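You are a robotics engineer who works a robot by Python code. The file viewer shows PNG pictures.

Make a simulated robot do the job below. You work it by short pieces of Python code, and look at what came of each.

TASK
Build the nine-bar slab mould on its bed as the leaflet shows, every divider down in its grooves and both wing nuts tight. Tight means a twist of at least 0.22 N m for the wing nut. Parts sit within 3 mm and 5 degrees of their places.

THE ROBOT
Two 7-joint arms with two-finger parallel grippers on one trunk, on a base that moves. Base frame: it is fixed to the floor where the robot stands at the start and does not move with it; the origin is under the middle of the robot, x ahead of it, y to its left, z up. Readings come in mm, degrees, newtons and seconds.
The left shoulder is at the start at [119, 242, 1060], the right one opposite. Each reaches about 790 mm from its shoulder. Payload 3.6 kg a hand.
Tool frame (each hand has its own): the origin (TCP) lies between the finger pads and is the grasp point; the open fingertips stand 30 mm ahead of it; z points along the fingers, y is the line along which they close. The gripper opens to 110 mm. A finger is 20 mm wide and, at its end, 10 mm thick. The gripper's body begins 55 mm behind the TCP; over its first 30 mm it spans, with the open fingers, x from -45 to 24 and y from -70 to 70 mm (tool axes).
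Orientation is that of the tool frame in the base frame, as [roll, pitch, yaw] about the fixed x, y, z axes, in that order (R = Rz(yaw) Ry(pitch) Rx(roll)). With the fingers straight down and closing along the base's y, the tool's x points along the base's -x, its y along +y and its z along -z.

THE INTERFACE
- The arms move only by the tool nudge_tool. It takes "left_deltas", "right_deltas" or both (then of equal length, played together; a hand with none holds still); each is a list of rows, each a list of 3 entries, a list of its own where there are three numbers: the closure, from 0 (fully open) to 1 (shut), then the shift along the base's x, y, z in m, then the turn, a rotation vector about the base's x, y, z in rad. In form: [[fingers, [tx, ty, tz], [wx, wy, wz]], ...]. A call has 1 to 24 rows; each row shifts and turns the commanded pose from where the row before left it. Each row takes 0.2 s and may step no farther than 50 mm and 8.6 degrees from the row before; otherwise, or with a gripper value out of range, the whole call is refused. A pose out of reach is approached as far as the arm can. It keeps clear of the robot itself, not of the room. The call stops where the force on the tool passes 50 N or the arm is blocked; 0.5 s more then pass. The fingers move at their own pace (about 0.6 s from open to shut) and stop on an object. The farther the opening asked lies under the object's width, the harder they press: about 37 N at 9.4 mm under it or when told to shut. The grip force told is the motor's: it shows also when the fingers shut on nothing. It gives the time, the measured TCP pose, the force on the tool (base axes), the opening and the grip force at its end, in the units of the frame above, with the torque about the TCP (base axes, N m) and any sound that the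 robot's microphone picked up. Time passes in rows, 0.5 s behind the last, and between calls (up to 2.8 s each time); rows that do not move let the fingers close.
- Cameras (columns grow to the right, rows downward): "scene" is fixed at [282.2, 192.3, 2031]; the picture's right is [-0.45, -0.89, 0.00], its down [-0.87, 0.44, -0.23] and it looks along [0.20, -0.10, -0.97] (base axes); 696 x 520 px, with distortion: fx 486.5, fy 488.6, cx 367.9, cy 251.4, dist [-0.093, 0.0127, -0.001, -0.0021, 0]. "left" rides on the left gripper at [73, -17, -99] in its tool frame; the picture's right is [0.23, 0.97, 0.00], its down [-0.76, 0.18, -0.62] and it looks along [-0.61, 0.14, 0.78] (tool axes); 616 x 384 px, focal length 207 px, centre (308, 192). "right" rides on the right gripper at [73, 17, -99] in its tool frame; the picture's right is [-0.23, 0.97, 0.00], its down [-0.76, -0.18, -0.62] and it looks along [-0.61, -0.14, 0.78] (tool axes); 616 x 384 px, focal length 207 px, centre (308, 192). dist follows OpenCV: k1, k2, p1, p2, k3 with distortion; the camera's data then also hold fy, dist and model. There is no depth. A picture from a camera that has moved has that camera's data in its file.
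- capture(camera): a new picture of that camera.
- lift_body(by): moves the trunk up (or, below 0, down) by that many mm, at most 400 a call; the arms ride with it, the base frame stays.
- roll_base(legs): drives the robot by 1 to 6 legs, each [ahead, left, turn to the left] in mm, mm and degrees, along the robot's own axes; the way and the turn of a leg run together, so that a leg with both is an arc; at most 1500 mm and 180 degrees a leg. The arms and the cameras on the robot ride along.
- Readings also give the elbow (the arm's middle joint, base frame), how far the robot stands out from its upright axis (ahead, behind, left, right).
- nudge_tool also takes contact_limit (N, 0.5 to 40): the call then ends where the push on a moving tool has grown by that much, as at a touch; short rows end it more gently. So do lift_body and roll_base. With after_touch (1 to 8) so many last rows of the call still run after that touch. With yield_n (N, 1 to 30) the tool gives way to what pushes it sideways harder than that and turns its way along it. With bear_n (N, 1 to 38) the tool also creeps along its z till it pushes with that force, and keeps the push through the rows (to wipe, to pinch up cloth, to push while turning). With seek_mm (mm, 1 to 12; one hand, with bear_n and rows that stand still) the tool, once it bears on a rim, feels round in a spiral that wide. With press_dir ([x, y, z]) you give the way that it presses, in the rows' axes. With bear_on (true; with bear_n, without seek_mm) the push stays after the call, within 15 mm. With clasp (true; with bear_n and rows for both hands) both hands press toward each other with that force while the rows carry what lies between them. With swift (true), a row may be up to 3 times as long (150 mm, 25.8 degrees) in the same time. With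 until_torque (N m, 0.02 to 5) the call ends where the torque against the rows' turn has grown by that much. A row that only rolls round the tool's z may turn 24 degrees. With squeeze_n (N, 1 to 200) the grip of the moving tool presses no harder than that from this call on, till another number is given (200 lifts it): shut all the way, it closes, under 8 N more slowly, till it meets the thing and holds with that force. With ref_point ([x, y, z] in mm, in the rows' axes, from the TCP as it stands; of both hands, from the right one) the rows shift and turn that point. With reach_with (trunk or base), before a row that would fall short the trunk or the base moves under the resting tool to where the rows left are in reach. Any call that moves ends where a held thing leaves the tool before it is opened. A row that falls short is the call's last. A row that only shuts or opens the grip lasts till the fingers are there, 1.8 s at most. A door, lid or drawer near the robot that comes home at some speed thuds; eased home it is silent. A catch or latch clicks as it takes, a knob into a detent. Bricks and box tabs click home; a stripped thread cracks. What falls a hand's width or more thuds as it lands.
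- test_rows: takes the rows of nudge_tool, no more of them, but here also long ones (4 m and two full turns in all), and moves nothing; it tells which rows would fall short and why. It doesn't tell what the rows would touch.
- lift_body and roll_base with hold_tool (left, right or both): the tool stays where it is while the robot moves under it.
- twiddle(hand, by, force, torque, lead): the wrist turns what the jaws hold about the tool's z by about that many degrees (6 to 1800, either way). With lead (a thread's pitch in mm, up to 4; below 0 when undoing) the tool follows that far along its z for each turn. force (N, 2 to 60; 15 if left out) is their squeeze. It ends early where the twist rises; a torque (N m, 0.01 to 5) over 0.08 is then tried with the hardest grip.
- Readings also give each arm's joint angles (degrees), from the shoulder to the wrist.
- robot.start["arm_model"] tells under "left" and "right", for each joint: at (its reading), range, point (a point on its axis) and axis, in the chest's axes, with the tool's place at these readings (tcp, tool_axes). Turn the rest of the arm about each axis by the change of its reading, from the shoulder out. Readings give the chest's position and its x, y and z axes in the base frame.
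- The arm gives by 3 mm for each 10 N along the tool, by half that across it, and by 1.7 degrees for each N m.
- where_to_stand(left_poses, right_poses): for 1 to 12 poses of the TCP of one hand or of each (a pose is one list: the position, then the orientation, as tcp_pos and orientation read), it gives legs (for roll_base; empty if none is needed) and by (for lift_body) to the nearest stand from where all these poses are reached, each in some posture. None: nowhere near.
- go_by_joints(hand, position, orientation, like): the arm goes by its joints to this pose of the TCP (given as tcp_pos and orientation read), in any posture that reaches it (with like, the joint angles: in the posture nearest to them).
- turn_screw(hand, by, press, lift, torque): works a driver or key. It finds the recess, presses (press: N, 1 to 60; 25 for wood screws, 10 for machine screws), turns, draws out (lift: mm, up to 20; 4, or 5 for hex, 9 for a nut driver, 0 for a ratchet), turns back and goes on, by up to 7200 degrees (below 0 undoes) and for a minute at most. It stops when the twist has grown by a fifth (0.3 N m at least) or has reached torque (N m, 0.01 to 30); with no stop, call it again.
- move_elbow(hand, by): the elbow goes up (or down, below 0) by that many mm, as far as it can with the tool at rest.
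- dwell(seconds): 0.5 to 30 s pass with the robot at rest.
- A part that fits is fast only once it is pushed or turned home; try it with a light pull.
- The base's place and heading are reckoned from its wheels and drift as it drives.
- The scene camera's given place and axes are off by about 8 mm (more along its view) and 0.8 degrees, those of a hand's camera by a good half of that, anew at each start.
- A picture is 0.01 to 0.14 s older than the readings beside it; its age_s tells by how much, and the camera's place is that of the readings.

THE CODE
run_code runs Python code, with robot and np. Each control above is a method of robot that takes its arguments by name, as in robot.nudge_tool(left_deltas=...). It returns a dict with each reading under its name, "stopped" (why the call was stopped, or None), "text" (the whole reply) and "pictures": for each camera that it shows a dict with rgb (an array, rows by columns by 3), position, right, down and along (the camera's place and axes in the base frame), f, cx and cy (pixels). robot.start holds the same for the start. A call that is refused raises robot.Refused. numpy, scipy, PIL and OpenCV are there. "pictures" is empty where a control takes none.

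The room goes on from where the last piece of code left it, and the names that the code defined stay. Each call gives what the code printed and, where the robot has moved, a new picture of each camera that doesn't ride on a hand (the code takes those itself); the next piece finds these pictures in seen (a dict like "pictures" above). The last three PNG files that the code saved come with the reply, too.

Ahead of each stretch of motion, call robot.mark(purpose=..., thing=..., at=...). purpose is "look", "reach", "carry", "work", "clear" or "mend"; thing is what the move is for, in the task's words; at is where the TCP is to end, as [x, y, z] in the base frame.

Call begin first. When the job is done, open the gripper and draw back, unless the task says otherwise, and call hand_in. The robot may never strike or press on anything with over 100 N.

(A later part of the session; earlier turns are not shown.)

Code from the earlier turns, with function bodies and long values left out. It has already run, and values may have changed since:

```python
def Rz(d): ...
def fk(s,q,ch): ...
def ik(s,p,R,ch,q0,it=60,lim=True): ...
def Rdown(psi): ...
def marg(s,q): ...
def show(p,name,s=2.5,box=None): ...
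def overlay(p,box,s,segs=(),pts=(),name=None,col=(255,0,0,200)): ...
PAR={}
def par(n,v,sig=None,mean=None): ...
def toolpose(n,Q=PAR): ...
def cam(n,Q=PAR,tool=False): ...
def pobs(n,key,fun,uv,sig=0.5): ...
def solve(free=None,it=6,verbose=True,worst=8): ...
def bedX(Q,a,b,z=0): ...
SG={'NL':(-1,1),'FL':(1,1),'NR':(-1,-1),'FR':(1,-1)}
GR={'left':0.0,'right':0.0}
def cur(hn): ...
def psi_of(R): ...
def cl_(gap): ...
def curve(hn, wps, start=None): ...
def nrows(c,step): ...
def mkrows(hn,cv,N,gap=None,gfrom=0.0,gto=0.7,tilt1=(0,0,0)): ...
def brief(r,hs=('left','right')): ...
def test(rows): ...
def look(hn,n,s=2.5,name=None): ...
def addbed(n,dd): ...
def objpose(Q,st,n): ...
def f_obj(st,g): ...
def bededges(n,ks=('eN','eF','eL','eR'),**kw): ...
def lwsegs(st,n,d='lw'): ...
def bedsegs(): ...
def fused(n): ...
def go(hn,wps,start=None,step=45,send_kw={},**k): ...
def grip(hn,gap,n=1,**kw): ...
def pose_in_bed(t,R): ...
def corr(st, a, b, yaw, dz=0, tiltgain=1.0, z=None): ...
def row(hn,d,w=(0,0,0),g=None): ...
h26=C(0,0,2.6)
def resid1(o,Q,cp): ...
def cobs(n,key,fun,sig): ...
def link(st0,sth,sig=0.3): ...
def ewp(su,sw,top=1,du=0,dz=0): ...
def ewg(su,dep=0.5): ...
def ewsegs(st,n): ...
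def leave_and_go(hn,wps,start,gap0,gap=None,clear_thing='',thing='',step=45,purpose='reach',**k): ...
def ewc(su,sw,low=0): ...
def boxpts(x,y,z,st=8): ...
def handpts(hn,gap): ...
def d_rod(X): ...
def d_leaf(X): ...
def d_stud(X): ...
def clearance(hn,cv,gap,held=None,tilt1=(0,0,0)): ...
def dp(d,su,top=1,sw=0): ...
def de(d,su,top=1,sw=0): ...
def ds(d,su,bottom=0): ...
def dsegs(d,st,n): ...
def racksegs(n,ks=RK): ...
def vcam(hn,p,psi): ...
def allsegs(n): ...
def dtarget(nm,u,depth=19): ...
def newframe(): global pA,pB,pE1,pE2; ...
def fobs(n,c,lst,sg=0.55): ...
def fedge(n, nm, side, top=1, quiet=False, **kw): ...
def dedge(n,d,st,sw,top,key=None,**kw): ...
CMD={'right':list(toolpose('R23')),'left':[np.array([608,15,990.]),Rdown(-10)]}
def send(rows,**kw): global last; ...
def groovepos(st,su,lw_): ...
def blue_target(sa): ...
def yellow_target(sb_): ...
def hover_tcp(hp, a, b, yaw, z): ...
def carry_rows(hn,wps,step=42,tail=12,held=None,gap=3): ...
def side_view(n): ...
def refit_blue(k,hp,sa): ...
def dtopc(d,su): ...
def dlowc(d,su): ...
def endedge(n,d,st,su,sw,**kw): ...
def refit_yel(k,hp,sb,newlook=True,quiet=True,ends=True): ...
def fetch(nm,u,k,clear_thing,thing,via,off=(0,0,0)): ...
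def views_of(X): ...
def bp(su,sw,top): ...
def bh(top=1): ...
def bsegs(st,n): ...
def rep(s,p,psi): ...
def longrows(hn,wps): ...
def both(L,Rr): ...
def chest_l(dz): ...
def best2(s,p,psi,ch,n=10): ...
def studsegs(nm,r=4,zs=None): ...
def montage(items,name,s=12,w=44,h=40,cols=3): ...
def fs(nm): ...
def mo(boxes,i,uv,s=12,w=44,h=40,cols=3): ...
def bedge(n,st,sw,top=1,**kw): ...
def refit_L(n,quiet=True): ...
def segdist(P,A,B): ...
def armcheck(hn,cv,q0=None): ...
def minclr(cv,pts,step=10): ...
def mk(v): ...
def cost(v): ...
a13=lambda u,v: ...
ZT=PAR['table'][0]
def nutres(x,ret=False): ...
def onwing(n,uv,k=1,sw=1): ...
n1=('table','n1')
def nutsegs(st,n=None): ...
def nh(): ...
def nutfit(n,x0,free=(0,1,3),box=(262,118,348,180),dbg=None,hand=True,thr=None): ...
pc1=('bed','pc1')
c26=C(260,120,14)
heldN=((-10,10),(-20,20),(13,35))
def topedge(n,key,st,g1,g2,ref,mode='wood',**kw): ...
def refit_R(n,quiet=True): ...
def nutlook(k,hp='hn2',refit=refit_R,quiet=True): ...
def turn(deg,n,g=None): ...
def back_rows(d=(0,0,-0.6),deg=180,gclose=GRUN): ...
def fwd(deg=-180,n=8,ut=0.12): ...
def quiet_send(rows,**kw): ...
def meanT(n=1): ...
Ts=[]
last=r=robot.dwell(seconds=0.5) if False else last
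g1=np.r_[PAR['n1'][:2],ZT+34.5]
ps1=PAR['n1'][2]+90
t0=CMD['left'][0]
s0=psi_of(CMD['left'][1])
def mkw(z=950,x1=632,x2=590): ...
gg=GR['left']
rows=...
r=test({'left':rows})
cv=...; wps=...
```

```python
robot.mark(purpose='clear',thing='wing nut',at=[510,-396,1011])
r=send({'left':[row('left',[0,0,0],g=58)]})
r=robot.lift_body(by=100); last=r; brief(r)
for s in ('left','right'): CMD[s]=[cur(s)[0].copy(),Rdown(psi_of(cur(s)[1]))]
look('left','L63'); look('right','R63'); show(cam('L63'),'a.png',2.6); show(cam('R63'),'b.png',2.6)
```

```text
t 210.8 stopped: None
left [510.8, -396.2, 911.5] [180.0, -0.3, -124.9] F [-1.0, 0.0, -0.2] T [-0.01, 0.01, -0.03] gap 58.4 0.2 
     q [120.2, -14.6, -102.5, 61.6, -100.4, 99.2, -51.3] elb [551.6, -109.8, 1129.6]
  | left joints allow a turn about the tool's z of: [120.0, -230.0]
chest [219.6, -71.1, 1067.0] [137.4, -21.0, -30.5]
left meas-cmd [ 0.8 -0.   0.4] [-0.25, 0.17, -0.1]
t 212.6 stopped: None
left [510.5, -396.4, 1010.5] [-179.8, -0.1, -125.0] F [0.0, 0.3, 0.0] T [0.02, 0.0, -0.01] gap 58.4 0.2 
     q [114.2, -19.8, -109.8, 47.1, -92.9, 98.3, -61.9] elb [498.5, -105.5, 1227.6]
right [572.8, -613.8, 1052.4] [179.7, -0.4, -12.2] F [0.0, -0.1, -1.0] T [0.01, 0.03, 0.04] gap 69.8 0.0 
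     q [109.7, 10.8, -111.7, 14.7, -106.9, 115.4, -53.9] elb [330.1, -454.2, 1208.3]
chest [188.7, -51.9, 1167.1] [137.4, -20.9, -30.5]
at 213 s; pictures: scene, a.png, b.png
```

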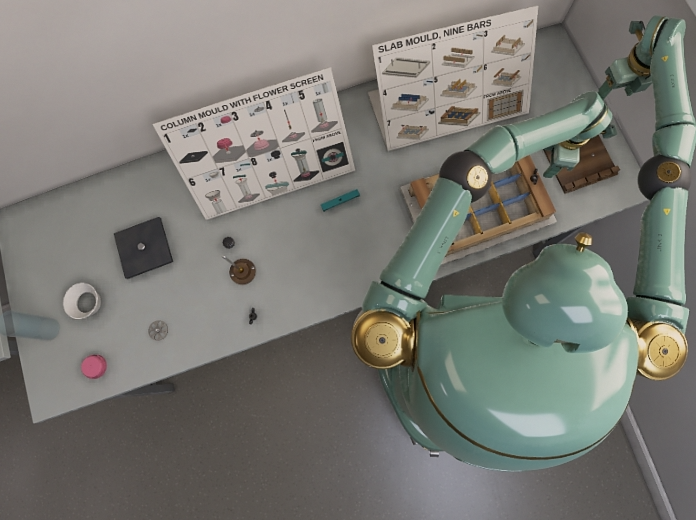

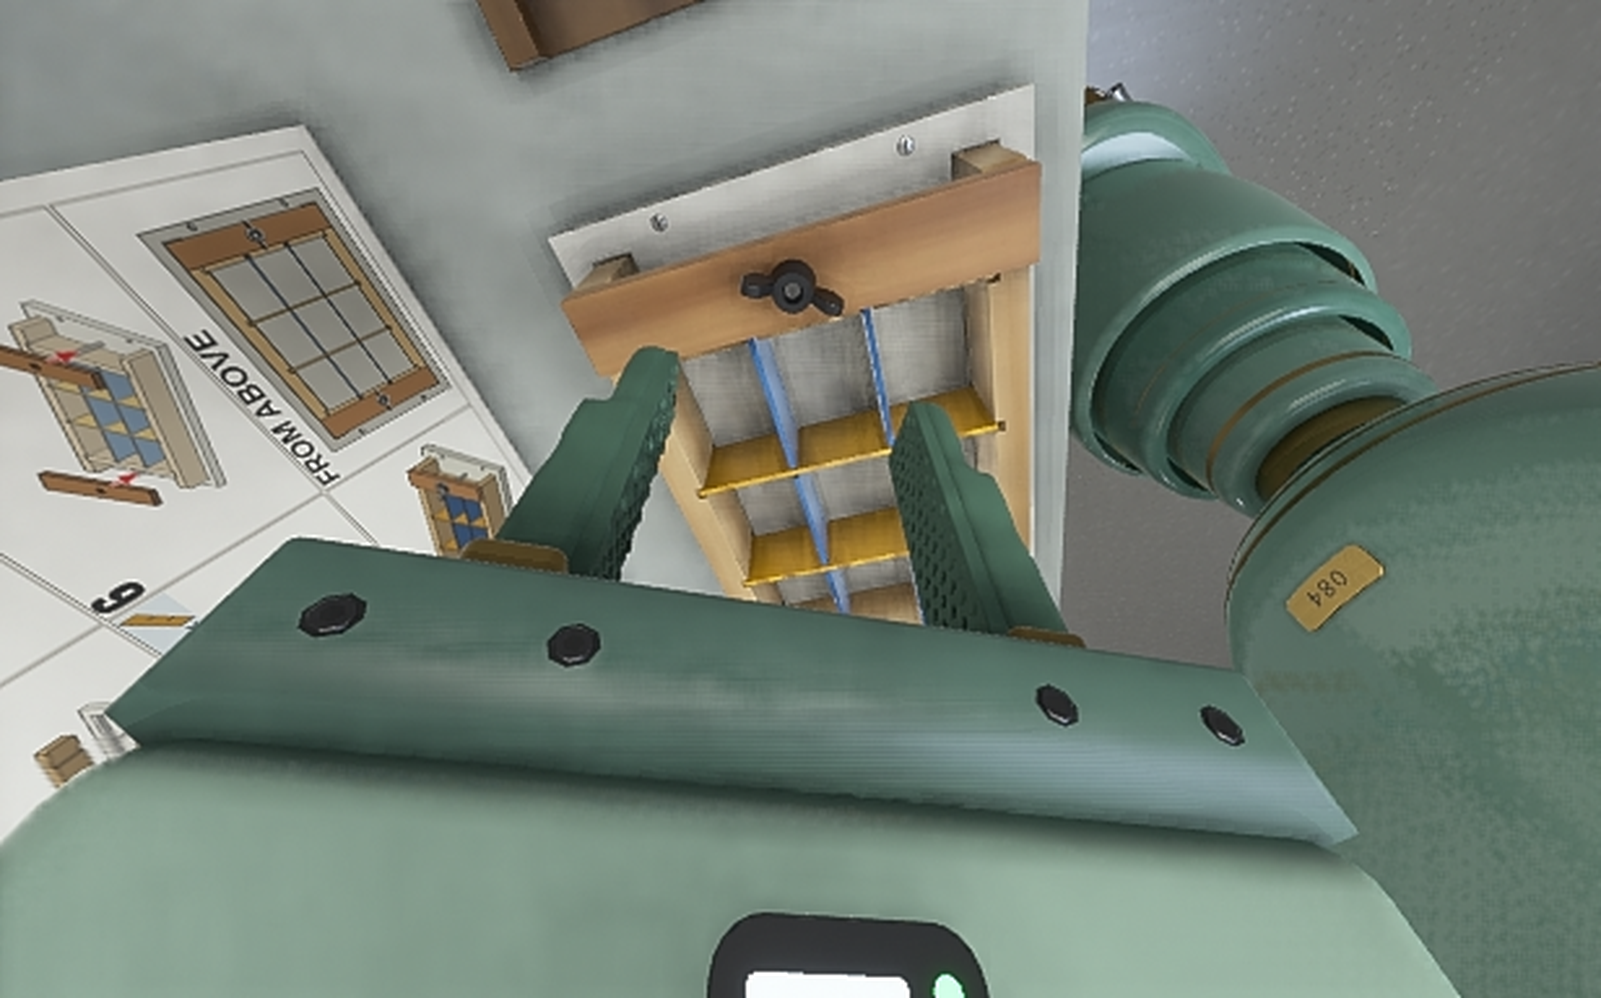

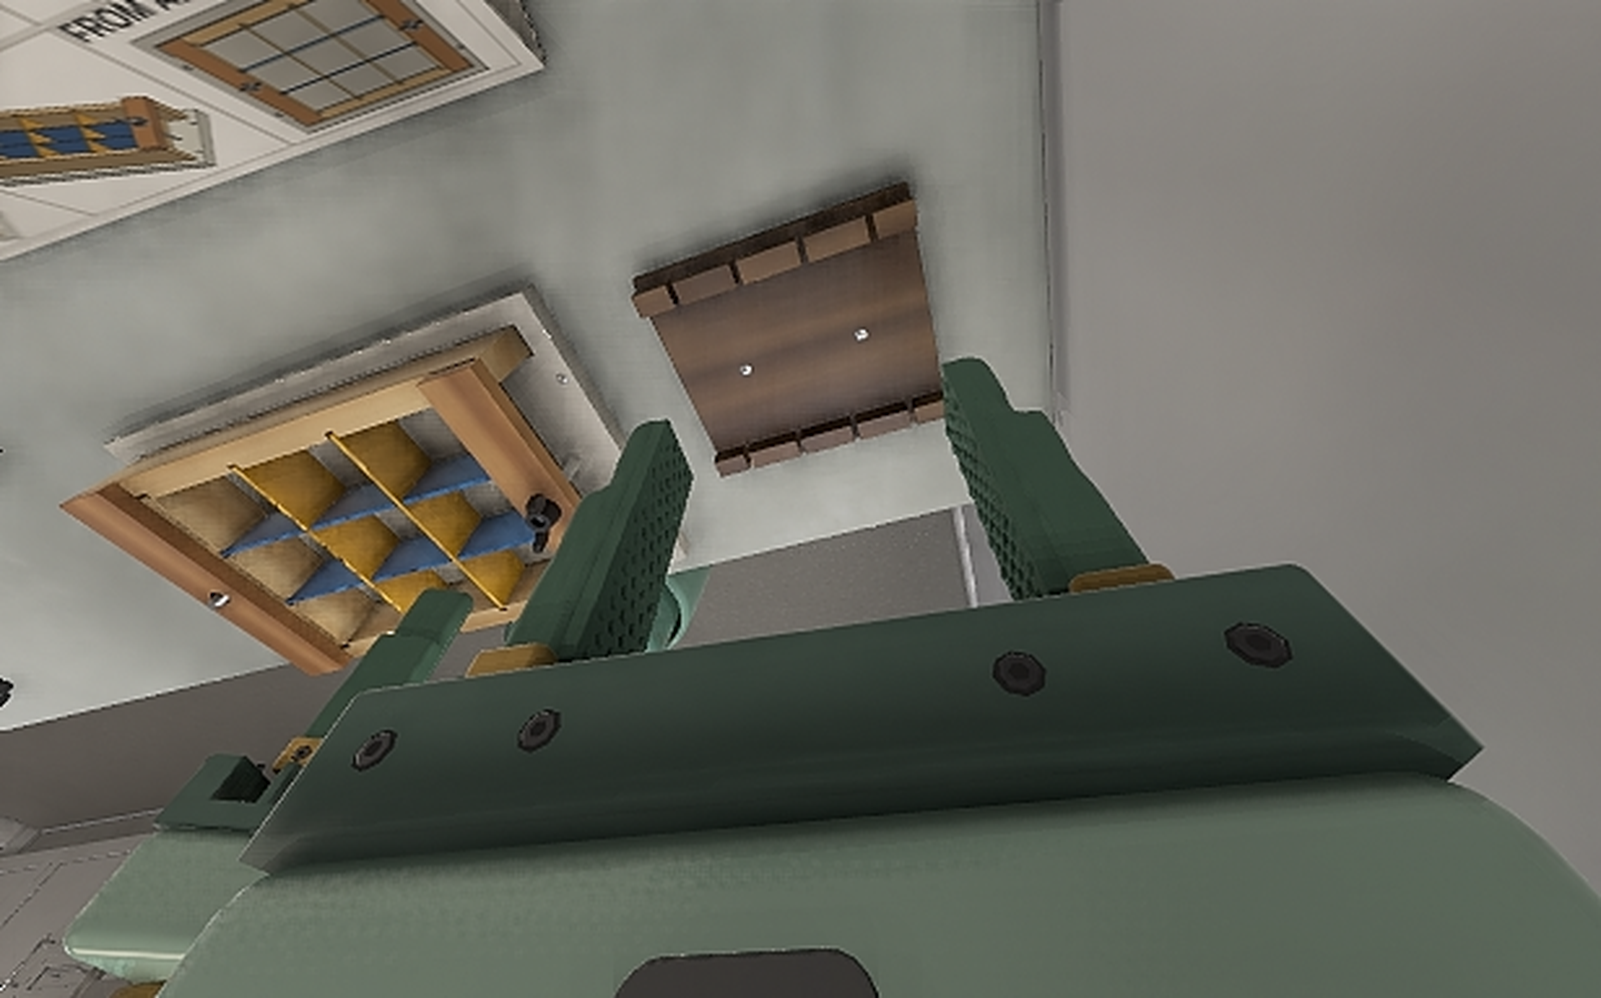

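```python
t0=CMD['left'][0]; s0=psi_of(CMD['left'][1])
wps=[(540,-300,1003,s0+20),(590,-80,980,s0+65),(592,120,958,s0+112),(560,290,935,s0+158),(g1[0]+1,g1[1]-10,890,ps1),(g1[0],g1[1],g1[2]+8+12,ps1)]
cv=curve('left',wps,CMD['left']); clearance('left',cv,58); armcheck('left',cv); print(cv[1][-1])
rows=mkrows('left',cv,nrows(cv[1],46),gap=56)+[row('left',[0,0,-12*f],g=56) for f in (0.45,0.35,0.2)]
r=test({'left':rows+[row('left',[0,0,-8],g=56)]})
if 'every row' in r['text']:
    robot.mark(purpose='reach',thing='wing nut',at=g1.round().tolist()); r=send({'left':rows})
    look('left','L64'); overlay(cam('L64'),(260,120,350,185),14,nutsegs(n1),name='a.png'); show(cam('L64'),'b.png',2.6)
```

```text
{'rod': (31, [554.0, 314.0, 929.0, 39.0]), 'leaf': (180, [591.0, 22.0, 969.0, -37.0]), 'stud': (66, [590.0, -85.0, 981.0, -61.0])}
link axis to rod (136, [534.0, 397.0, 856.0, 56.0], [245.0, 423.0, 1043.0]) joint margin (np.float64(0.9), 2, [534.0, 397.0, 856.0, 56.0]) end q [126.0, 146.0, -116.0, 122.0, -151.0, 114.0, 29.0] elbow [245.0, 423.0, 1043.0]
1041.6676543289136
30 rows: every row is in reach
t 219.2 stopped: None
left [533.0, 396.9, 844.8] [-179.8, 0.0, 55.9] F [0.7, -0.1, -0.2] T [-0.02, 0.0, 0.0] gap 56.5 0.0 
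     q [102.1, 136.2, -116.5, 120.9, -128.9, 83.1, 50.4] elb [269.7, 453.9, 1140.8]
  | left joints allow a turn about the tool's z of: [240.0, -140.0]
chest [186.9, -51.2, 1165.9] [137.4, -20.9, -30.5]
left meas-cmd [-0.5  0.1  0.3] [0.11, 0.17, -0.15]
at 219 s; pictures: scene, a.png, b.png
```

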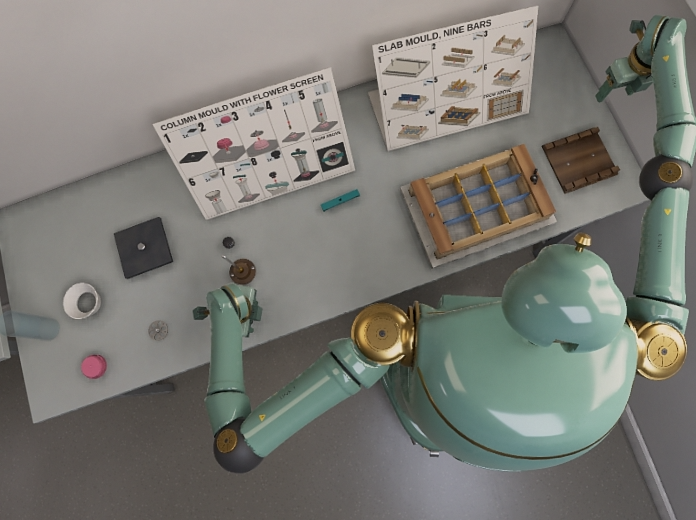

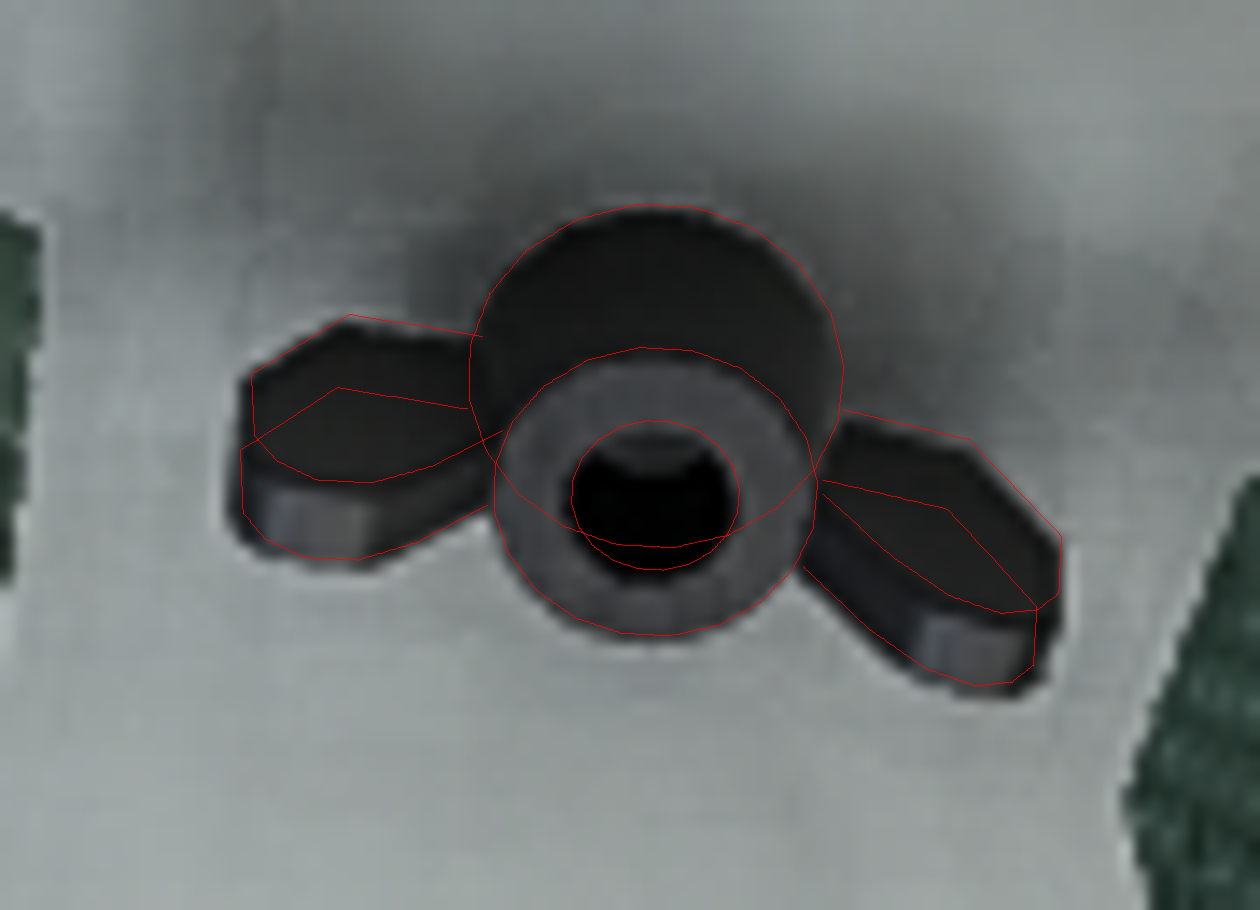

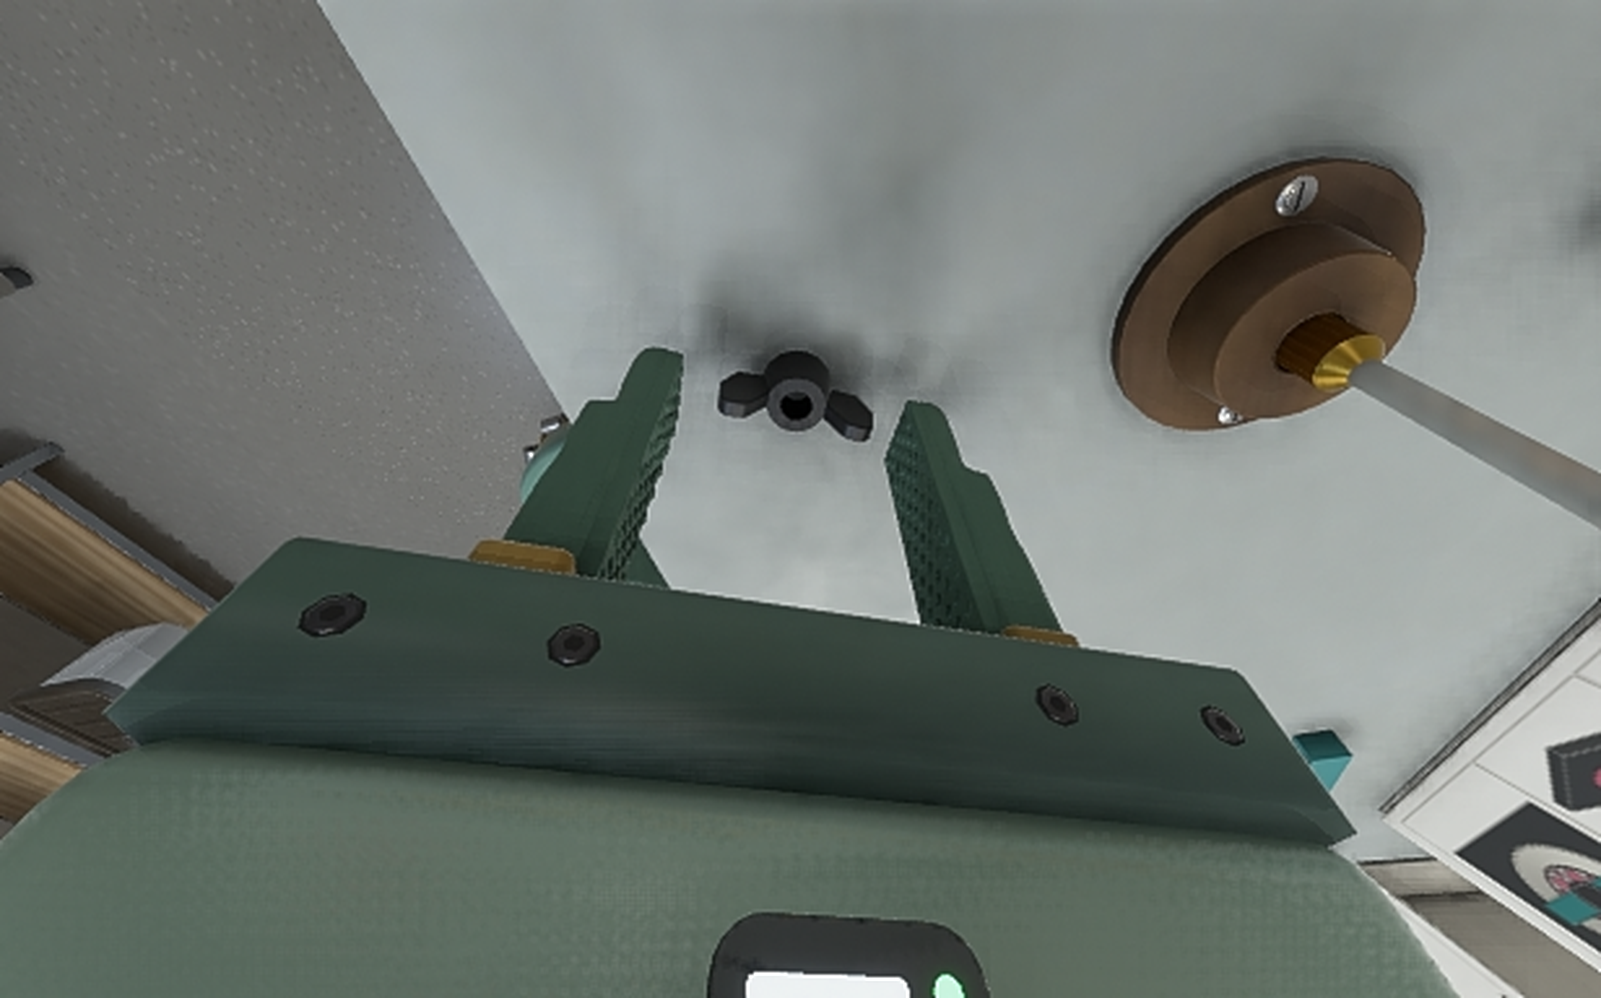

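```python
par('n1',PAR['n1'],[3,3,3])
pobs('L64','n1h',f_obj(n1,nh()),c26(649,506),0.3)
pobs('L64','n1w1',f_obj(n1,lambda Q:(-16.4,2.1,3.5)),c26(342,322),0.7); pobs('L64','n1w2',f_obj(n1,lambda Q:(16.4,2.1,3.5)),c26(965,450),0.7)
solve(verbose=False,it=3); t,R=objpose(PAR,n1,None); tt,Rt=toolpose('L64'); e=Rt.T@(t-tt); print(PAR['n1'],e,psi_of(R)+90-psi_of(Rt))
d=Rt@[e[0]*0.8,e[1]*0.8,0]; d[2]=-(e[2]-34.5); print(d)
r=send({'left':[row('left',d*0.6,g=53),row('left',d*0.4,g=49)]},contact_limit=6)
look('left','L65'); tt,Rt=toolpose('L65'); print(Rt.T@(t-tt))
overlay(cam('L65'),(260,120,350,185),14,nutsegs(n1),name='b.png')
```

```text
[533.1 396.5 -34.1] [-0.1  1.6 42.8] 0.02761586347767775
[ 1.  -0.8 -8.3]
t 219.9 stopped: None
left [532.3, 395.8, 838.0] [-179.8, 0.0, 56.0] F [-0.5, -0.9, -0.6] T [-0.01, 0.0, -0.02] gap 49.5 0.0 
     q [102.8, 135.6, -118.0, 120.2, -129.3, 82.2, 51.0] elb [271.9, 453.9, 1136.1]
  | left joints allow a turn about the tool's z of: [240.0, -140.0]
chest [186.9, -51.1, 1166.0] [137.4, -20.9, -30.5]
left meas-cmd [-2.2 -0.3  1.8] [0.11, 0.17, -0.05]
[-0.3  0.5 35.8]
at 220 s; pictures: scene, b.png
```

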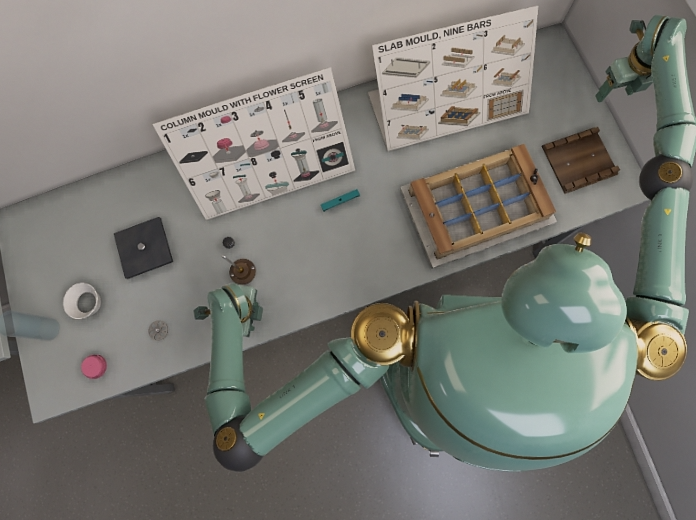

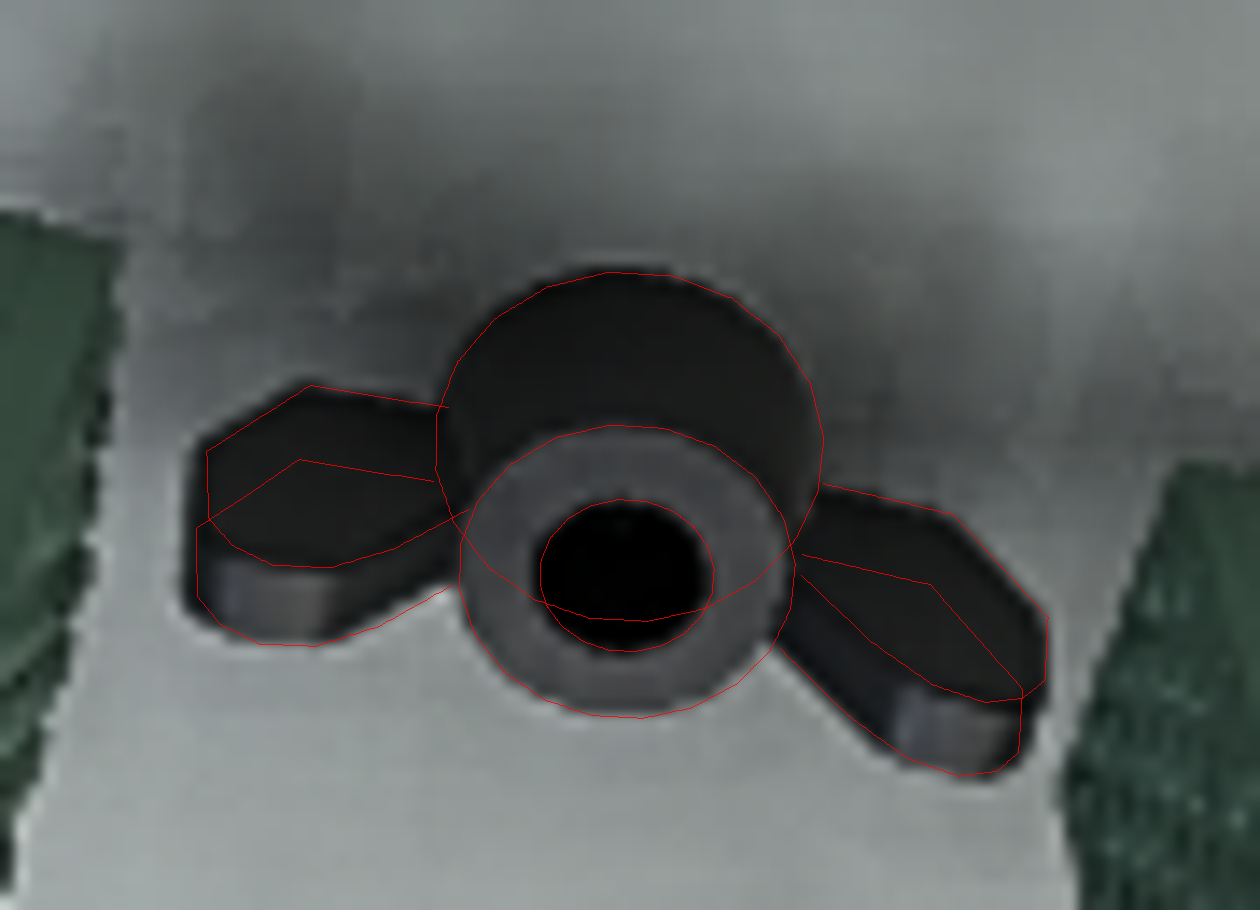

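```python
r=grip('left',30)
look('left','L66'); tt,Rt=toolpose('L66'); h=Rt.T@(t-tt); print(h)
par('hn1',[h[0],0,h[2],90,0,0],[2,0.3,0.6,2,1,2]); hn66=('hand','hn1','L66')
overlay(cam('L66'),(260,120,350,185),14,nutsegs(hn66),name='b.png')
hp=PAR['hn1']; t0=CMD['left'][0]; s0=psi_of(CMD['left'][1])
for psE in (62,70):
    g=bedX(PAR,PAR['sL'][0],PAR['sL'][1],PAR['sL'][2]+15)-Rdown(psE)@hp[:3]
    wps=[(t0[0]-1,t0[1]-6,880,s0),(552,290,930,s0+1),(578,120,952,s0+3),(g[0]+12,g[1]+55,955,psE-1),(g[0],g[1],g[2],psE)]
    rowsN=carry_rows('left',wps,step=46,held=heldN,gap=41); armcheck('left',curve('left',wps,CMD['left']))
    r=test(rowsN)
    w=wps+[(g[0],g[1],g[2]-17,psE)]+[(g[0],g[1],g[2]-17,psE-37.5*k) for k in range(1,9)]+[(g[0],g[1],g[2]-23,psE-300+45*k) for k in range(1,5)]
    test(longrows('left',w))
```

```text
t 220.5 stopped: None
left [532.5, 395.7, 838.3] [-179.8, 0.0, 56.0] F [-0.1, 0.2, 2.4] T [0.0, 0.0, -0.02] gap 40.5 36.9 
     q [102.8, 135.6, -117.9, 120.1, -129.2, 82.2, 51.0] elb [272.8, 455.9, 1139.3]
  | left joints allow a turn about the tool's z of: [240.0, -140.0]
chest [186.7, -51.2, 1166.0] [137.4, -20.9, -30.5]
left meas-cmd [-2.  -0.4  2.1] [0.11, 0.17, -0.05]
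[-0.3  0.3 36.1]
{'rod': (36, [535.0, 396.0, 836.0, 56.0]), 'leaf': (203, [574.0, 52.0, 954.0, 60.0]), 'stud': (27, [546.0, -110.0, 948.0, 62.0])}
link axis to rod (126, [535.0, 396.0, 836.0, 56.0], [273.0, 455.0, 1136.0]) joint margin (np.float64(1.7), 4, [572.0, 183.0, 948.0, 58.0]) end q [99.0, 38.0, -97.0, 122.0, -126.0, 102.0, 146.0] elbow [639.0, 157.0, 1157.0]
19 rows: every row is in reach
18 rows: every row is in reach
{'rod': (36, [535.0, 396.0, 836.0, 56.0]), 'leaf': (203, [574.0, 52.0, 954.0, 62.0]), 'stud': (27, [546.0, -110.0, 948.0, 70.0])}
link axis to rod (126, [535.0, 396.0, 836.0, 56.0], [273.0, 455.0, 1136.0]) joint margin (np.float64(1.7), 4, [572.0, 183.0, 948.0, 58.0]) end q [98.0, 38.0, -96.0, 122.0, -126.0, 102.0, 153.0] elbow [639.0, 157.0, 1154.0]
19 rows: every row is in reach
18 rows: every row is in reach
at 221 s; pictures: scene, b.png
```

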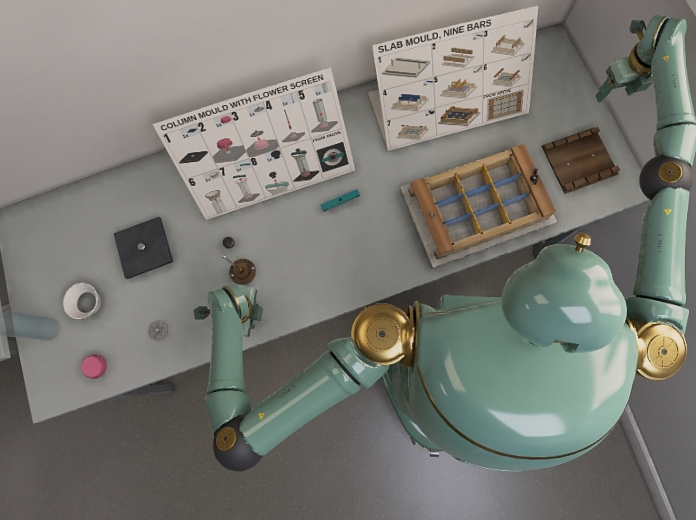

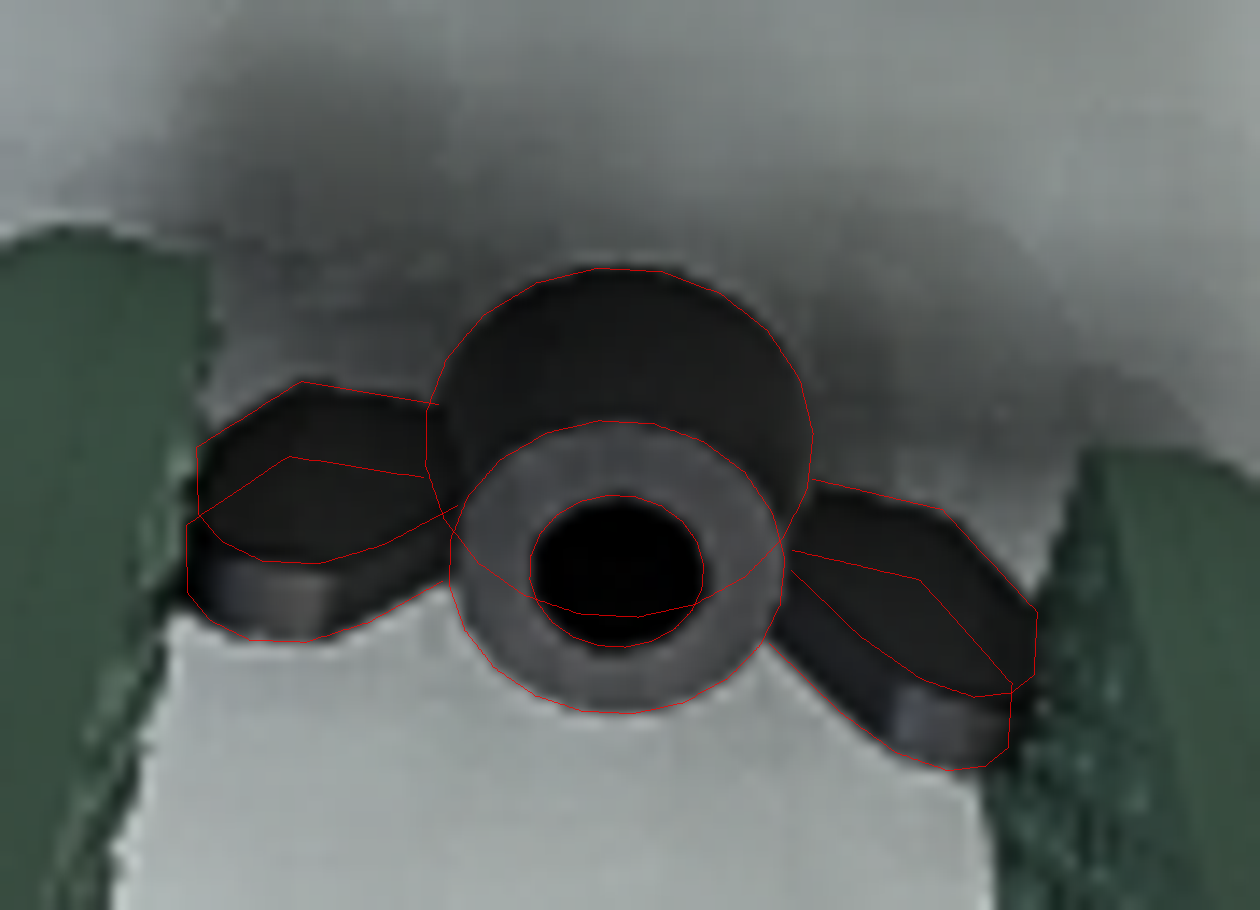

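```python
pobs('L66','n1h',f_obj(hn66,nh()),c26(616,576),0.25); pobs('L66','n1w1',f_obj(hn66,lambda Q:(16.4,-2.1,3.5)),c26(303,384),0.6); pobs('L66','n1w2',f_obj(hn66,lambda Q:(-16.4,-2.1,3.5)),c26(938,514),0.6)
solve(verbose=False,it=2); hp=PAR['hn1']; print(hp)
psE=66.; g=bedX(PAR,PAR['sL'][0],PAR['sL'][1],PAR['sL'][2]+15)-Rdown(psE)@hp[:3]
wps=[(t0[0]-1,t0[1]-6,880,s0),(557,290,928,s0+1),(590,120,950,s0+4),(g[0]+14,g[1]+55,955,psE-1),(g[0],g[1],g[2],psE)]
rowsN=carry_rows('left',wps,step=46,held=heldN,gap=41); r=test(rowsN)
def refit_Ls(n,quiet=True):
    fedge(n,'A',1,t0=0.14,t1=0.86,quiet=quiet); fedge(n,'B',1,t0=0.14,t1=0.86,quiet=quiet)
    bededges(n,('eL',),quiet=quiet)
    topedge(n,'c1out',pc1,bp(-1,1,1),bp(1,1,1),(0,-1,0),mode='lum',quiet=quiet) if False else None
    bedge(n,pc1,-1,quiet=quiet)
    topedge(n,'c1e-',pc1,bp(-1,-1,1),bp(-1,1,1),(1,0,0),t0=0.15,t1=0.85,quiet=quiet); topedge(n,'c1e+',pc1,bp(1,-1,1),bp(1,1,1),(-1,0,0),t0=0.15,t1=0.85,quiet=quiet)
if 'every row' in r['text']:
    robot.mark(purpose='carry',thing='wing nut',at=g.round().tolist()); r=send(rowsN)
    look('left','L67'); look('right','R67'); hn67=('hand','hn1','L67')
    par('pc1',[-0.2,141.9,45.3,0.1,0,0],[0.4,0.4,0.3,1,0.3,0.1])
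    overlay(cam('L67'),(0,0,616,384),2.6,bsegs(pc1,None)+allsegs('L67'),name='b.png')
    overlay(cam('L67'),(260,90,350,185),13,nutsegs(hn67)+studsegs('sL',4,(PAR['sL'][2]-1,56))+bsegs(pc1,None),name='a.png',col=(255,0,0,120))
```

```text
[-0.6 -0.  36.2 89.8  0.  -0. ]
{'rod': (36, [535.0, 396.0, 836.0, 56.0]), 'leaf': (193, [588.0, 86.0, 951.0, 61.0]), 'stud': (27, [546.0, -110.0, 948.0, 66.0])}
19 rows: every row is in reach
t 224.6 stopped: None
left [544.6, -114.3, 936.1] [-179.9, 0.0, 65.8] F [0.6, 0.0, 0.3] T [0.01, 0.04, -0.01] gap 40.5 36.9 
     q [99.8, 37.7, -97.3, 122.4, -124.9, 101.0, 150.1] elb [640.4, 156.5, 1161.4]
  | left joints allow a turn about the tool's z of: [330.0, -50.0]
chest [187.0, -51.3, 1166.1] [137.4, -20.9, -30.5]
left meas-cmd [-0.1  0.3  0.6] [0.04, 0.09, -0.2]
at 225 s; pictures: scene, b.png, a.png
```

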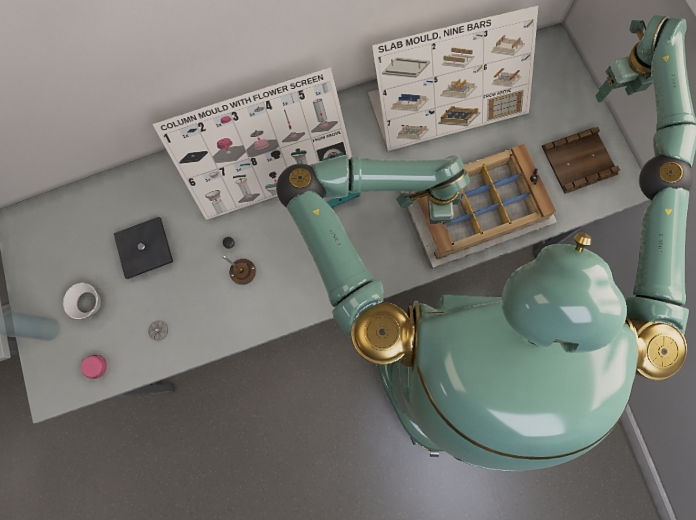

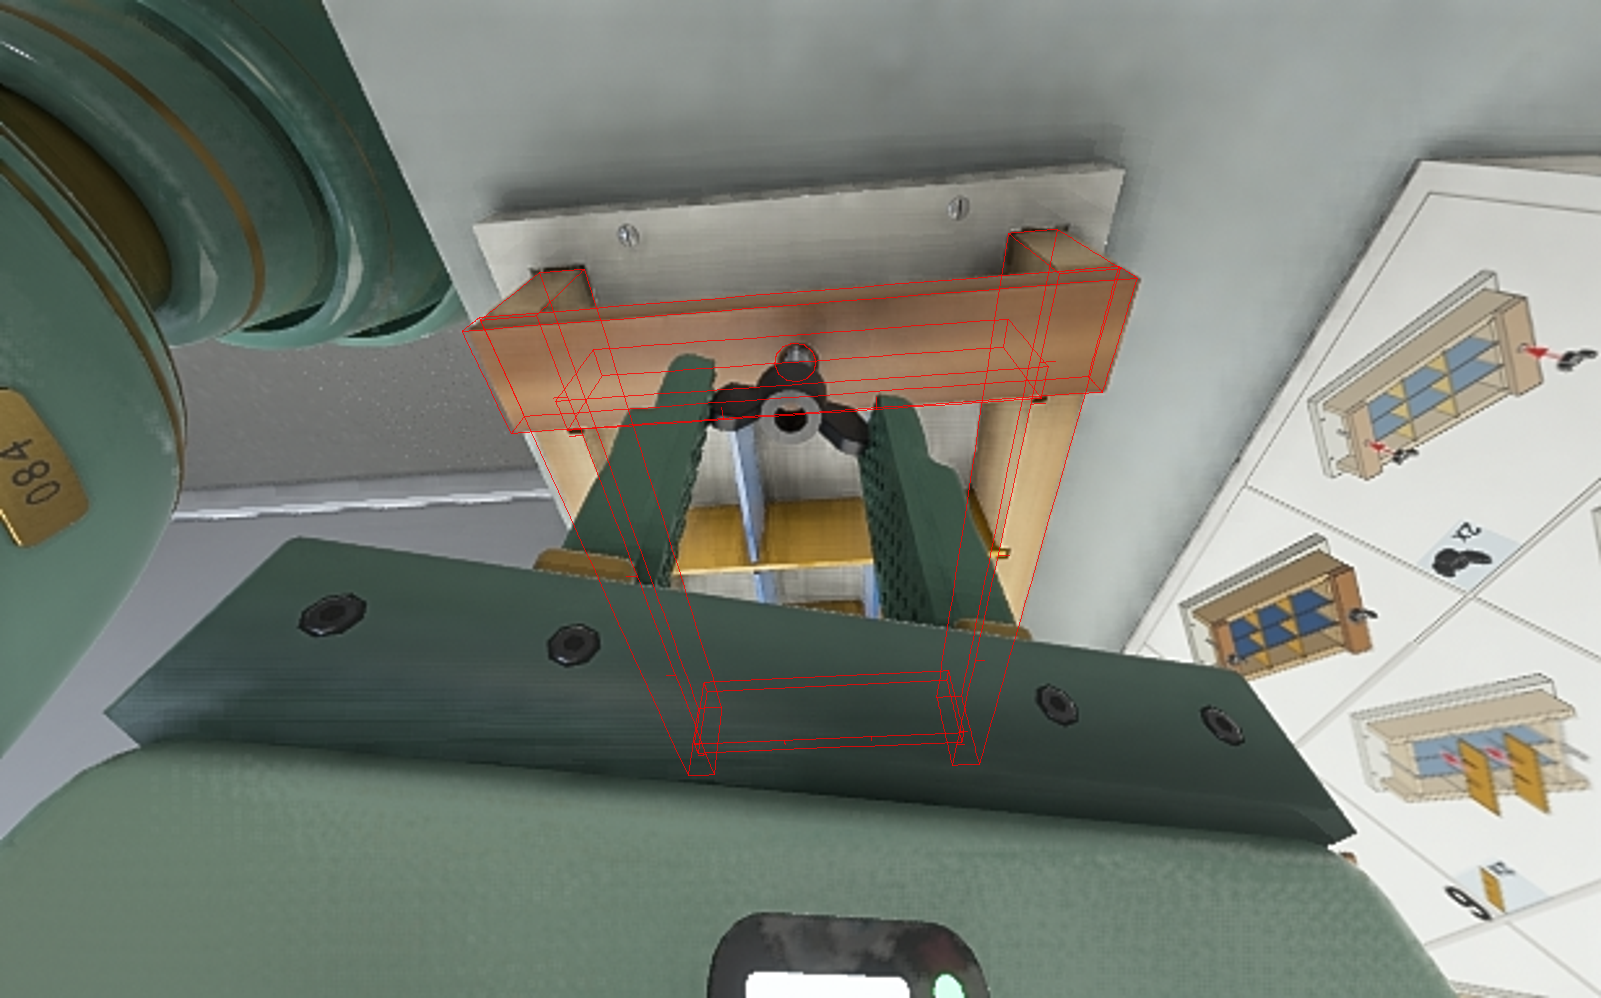

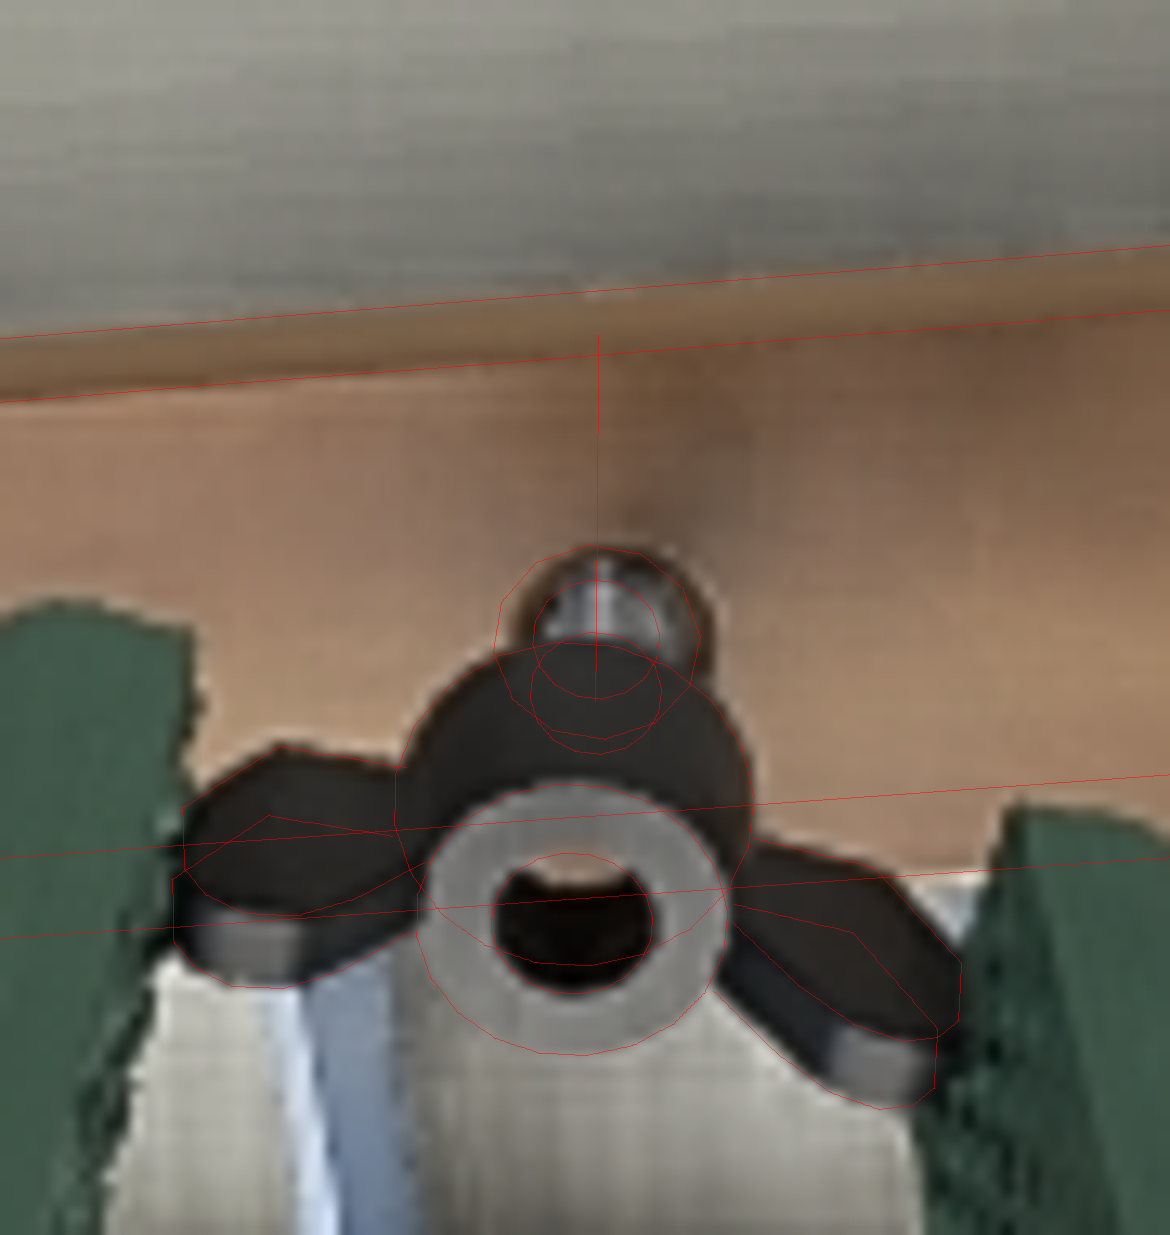

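```python
print(SG)
addbed('L67',{'sFL':h26(958,208),'sNL':h26(628,235),'cFL':h26(1124,170),'cNL':h26(473,227)})
refit_Ls('L67',False); rs=solve(verbose=False,it=3)
print({k[1]:v.round(2).tolist() for k,v in rs.items() if k[0]=='L67'})
print(pose_in_bed(*objpose(PAR,hn67,None)).round(2).tolist(),PAR['sL'],PAR['pc1'],PAR['v_L67'],toolpose('L67')[0]-CMD['left'][0])
overlay(cam('L67'),(285,120,325,160),24,studsegs('sL',4,(PAR['sL'][2]-1,56,53))+bsegs(pc1,None),name='a.png',col=(255,0,0,120))
```

```text
{'NL': (-1, 1), 'FL': (1, 1), 'NR': (-1, -1), 'FR': (1, -1)}
L67 A_1_1 pts 48/185 sd 0.20 off [0.58, 0.74]
L67 B_1_1 pts 126/189 sd 0.20 off [-0.04, -0.08]
L67 eL pts 325/341 sd 0.21 off [-0.16, 0.14]
L67 pc1_-1_1 pts 95/306 sd 0.33 off [-0.05, 0.45]
L67 c1e- pts 44/44 sd 0.20 off [1.41, 1.61]
L67 c1e+ pts 46/46 sd 0.20 off [1.17, 1.29]
{'sFL': [0.22, 0.35], 'sNL': [0.16, 0.59], 'cFL': [0.49, -0.33], 'cNL': [-0.83, -0.68], 'A_1_1': [-0.02, 0.07], 'B_1_1': [0.05, -0.01], 'eL': [-0.22, 0.03], 'pc1_-1_1': [0.04, 0.05], 'c1e-': [0.03, 0.07], 'c1e+': [0.09, 0.07]}
[-1.68, 143.25, 80.99, 162.73, 0.06, 0.12] [ -0.3 141.9  64.6] [  0.5 141.7  45.4  -0.   -0.   -0. ] [-0.3  0.2  0.5  0.   0.   0. ] [-1.2  1.5  1.4]
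at 225 s; pictures: a.png
```

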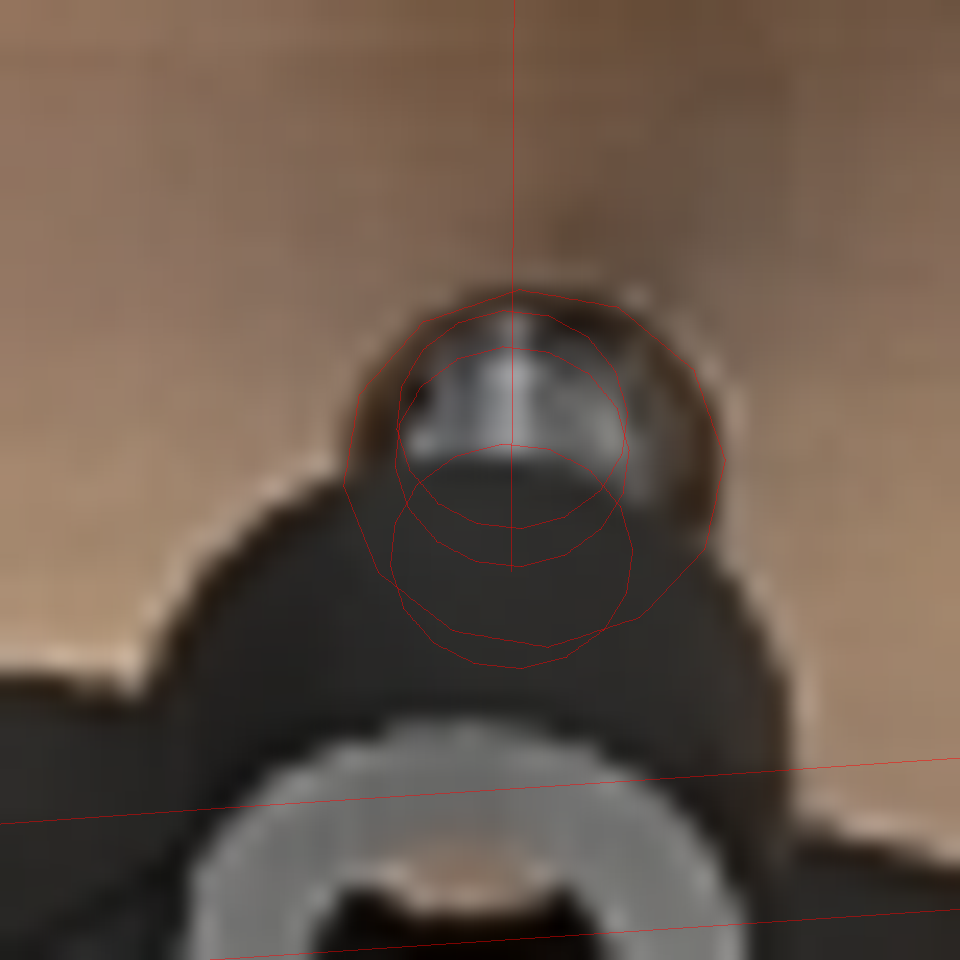

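```python
SLt=np.array([0.1,142.05])
pb=pose_in_bed(*objpose(PAR,hn67,None)); d=Rz(PAR['bed'][3])@np.r_[(SLt-pb[:2])*0.75,68.4-pb[2]]; print(d)
robot.mark(purpose='carry',thing='wing nut',at=[545,-115,918])
r=send({'left':[row('left',d*f) for f in (0.45,0.35,0.2)]},contact_limit=3)
hn68=nutlook(68,'hn1',refit_Ls,False); print(PAR['pc1'])
overlay(cam('L68'),(260,100,350,185),13,nutsegs(hn68)+studsegs('sL',4,(PAR['sL'][2]-1,56))+bsegs(pc1,None),name='a.png',col=(255,0,0,120))
```

```text
[  1.2  -1.1 -12.6]
t 225.6 stopped: None
left [546.0, -115.8, 923.3] [-179.9, -0.1, 65.8] F [0.0, 0.5, 0.0] T [-0.01, -0.01, 0.0] gap 40.5 37.0 
     q [98.1, 37.3, -98.2, 121.5, -126.3, 99.8, 150.4] elb [640.2, 156.7, 1153.6]
  | left joints allow a turn about the tool's z of: [330.0, -50.0]
chest [187.0, -51.4, 1166.1] [137.4, -20.9, -30.5]
left meas-cmd [ 0.1 -0.1  0.4] [0.13, 0.05, -0.2]
L68 A_1_1 pts 57/190 sd 0.20 off [0.99, 1.31]
L68 B_1_1 pts 124/193 sd 0.20 off [-0.79, -0.65]
L68 eL pts 352/362 sd 0.23 off [0.28, 0.34]
L68 pc1_-1_1 pts 117/327 sd 0.30 off [0.29, -0.39]
L68 c1e- pts 47/47 sd 0.20 off [1.34, 1.39]
L68 c1e+ pts 49/49 sd 0.20 off [1.13, 1.15]
nut in bed [-0.24, 141.71, 67.07, 162.75, 0.12, 0.14] tool-cmd [-1.1  0.8  0.1]
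[  0.6 141.8  45.4   0.1  -0.   -0. ]
at 226 s; pictures: scene, a.png
```

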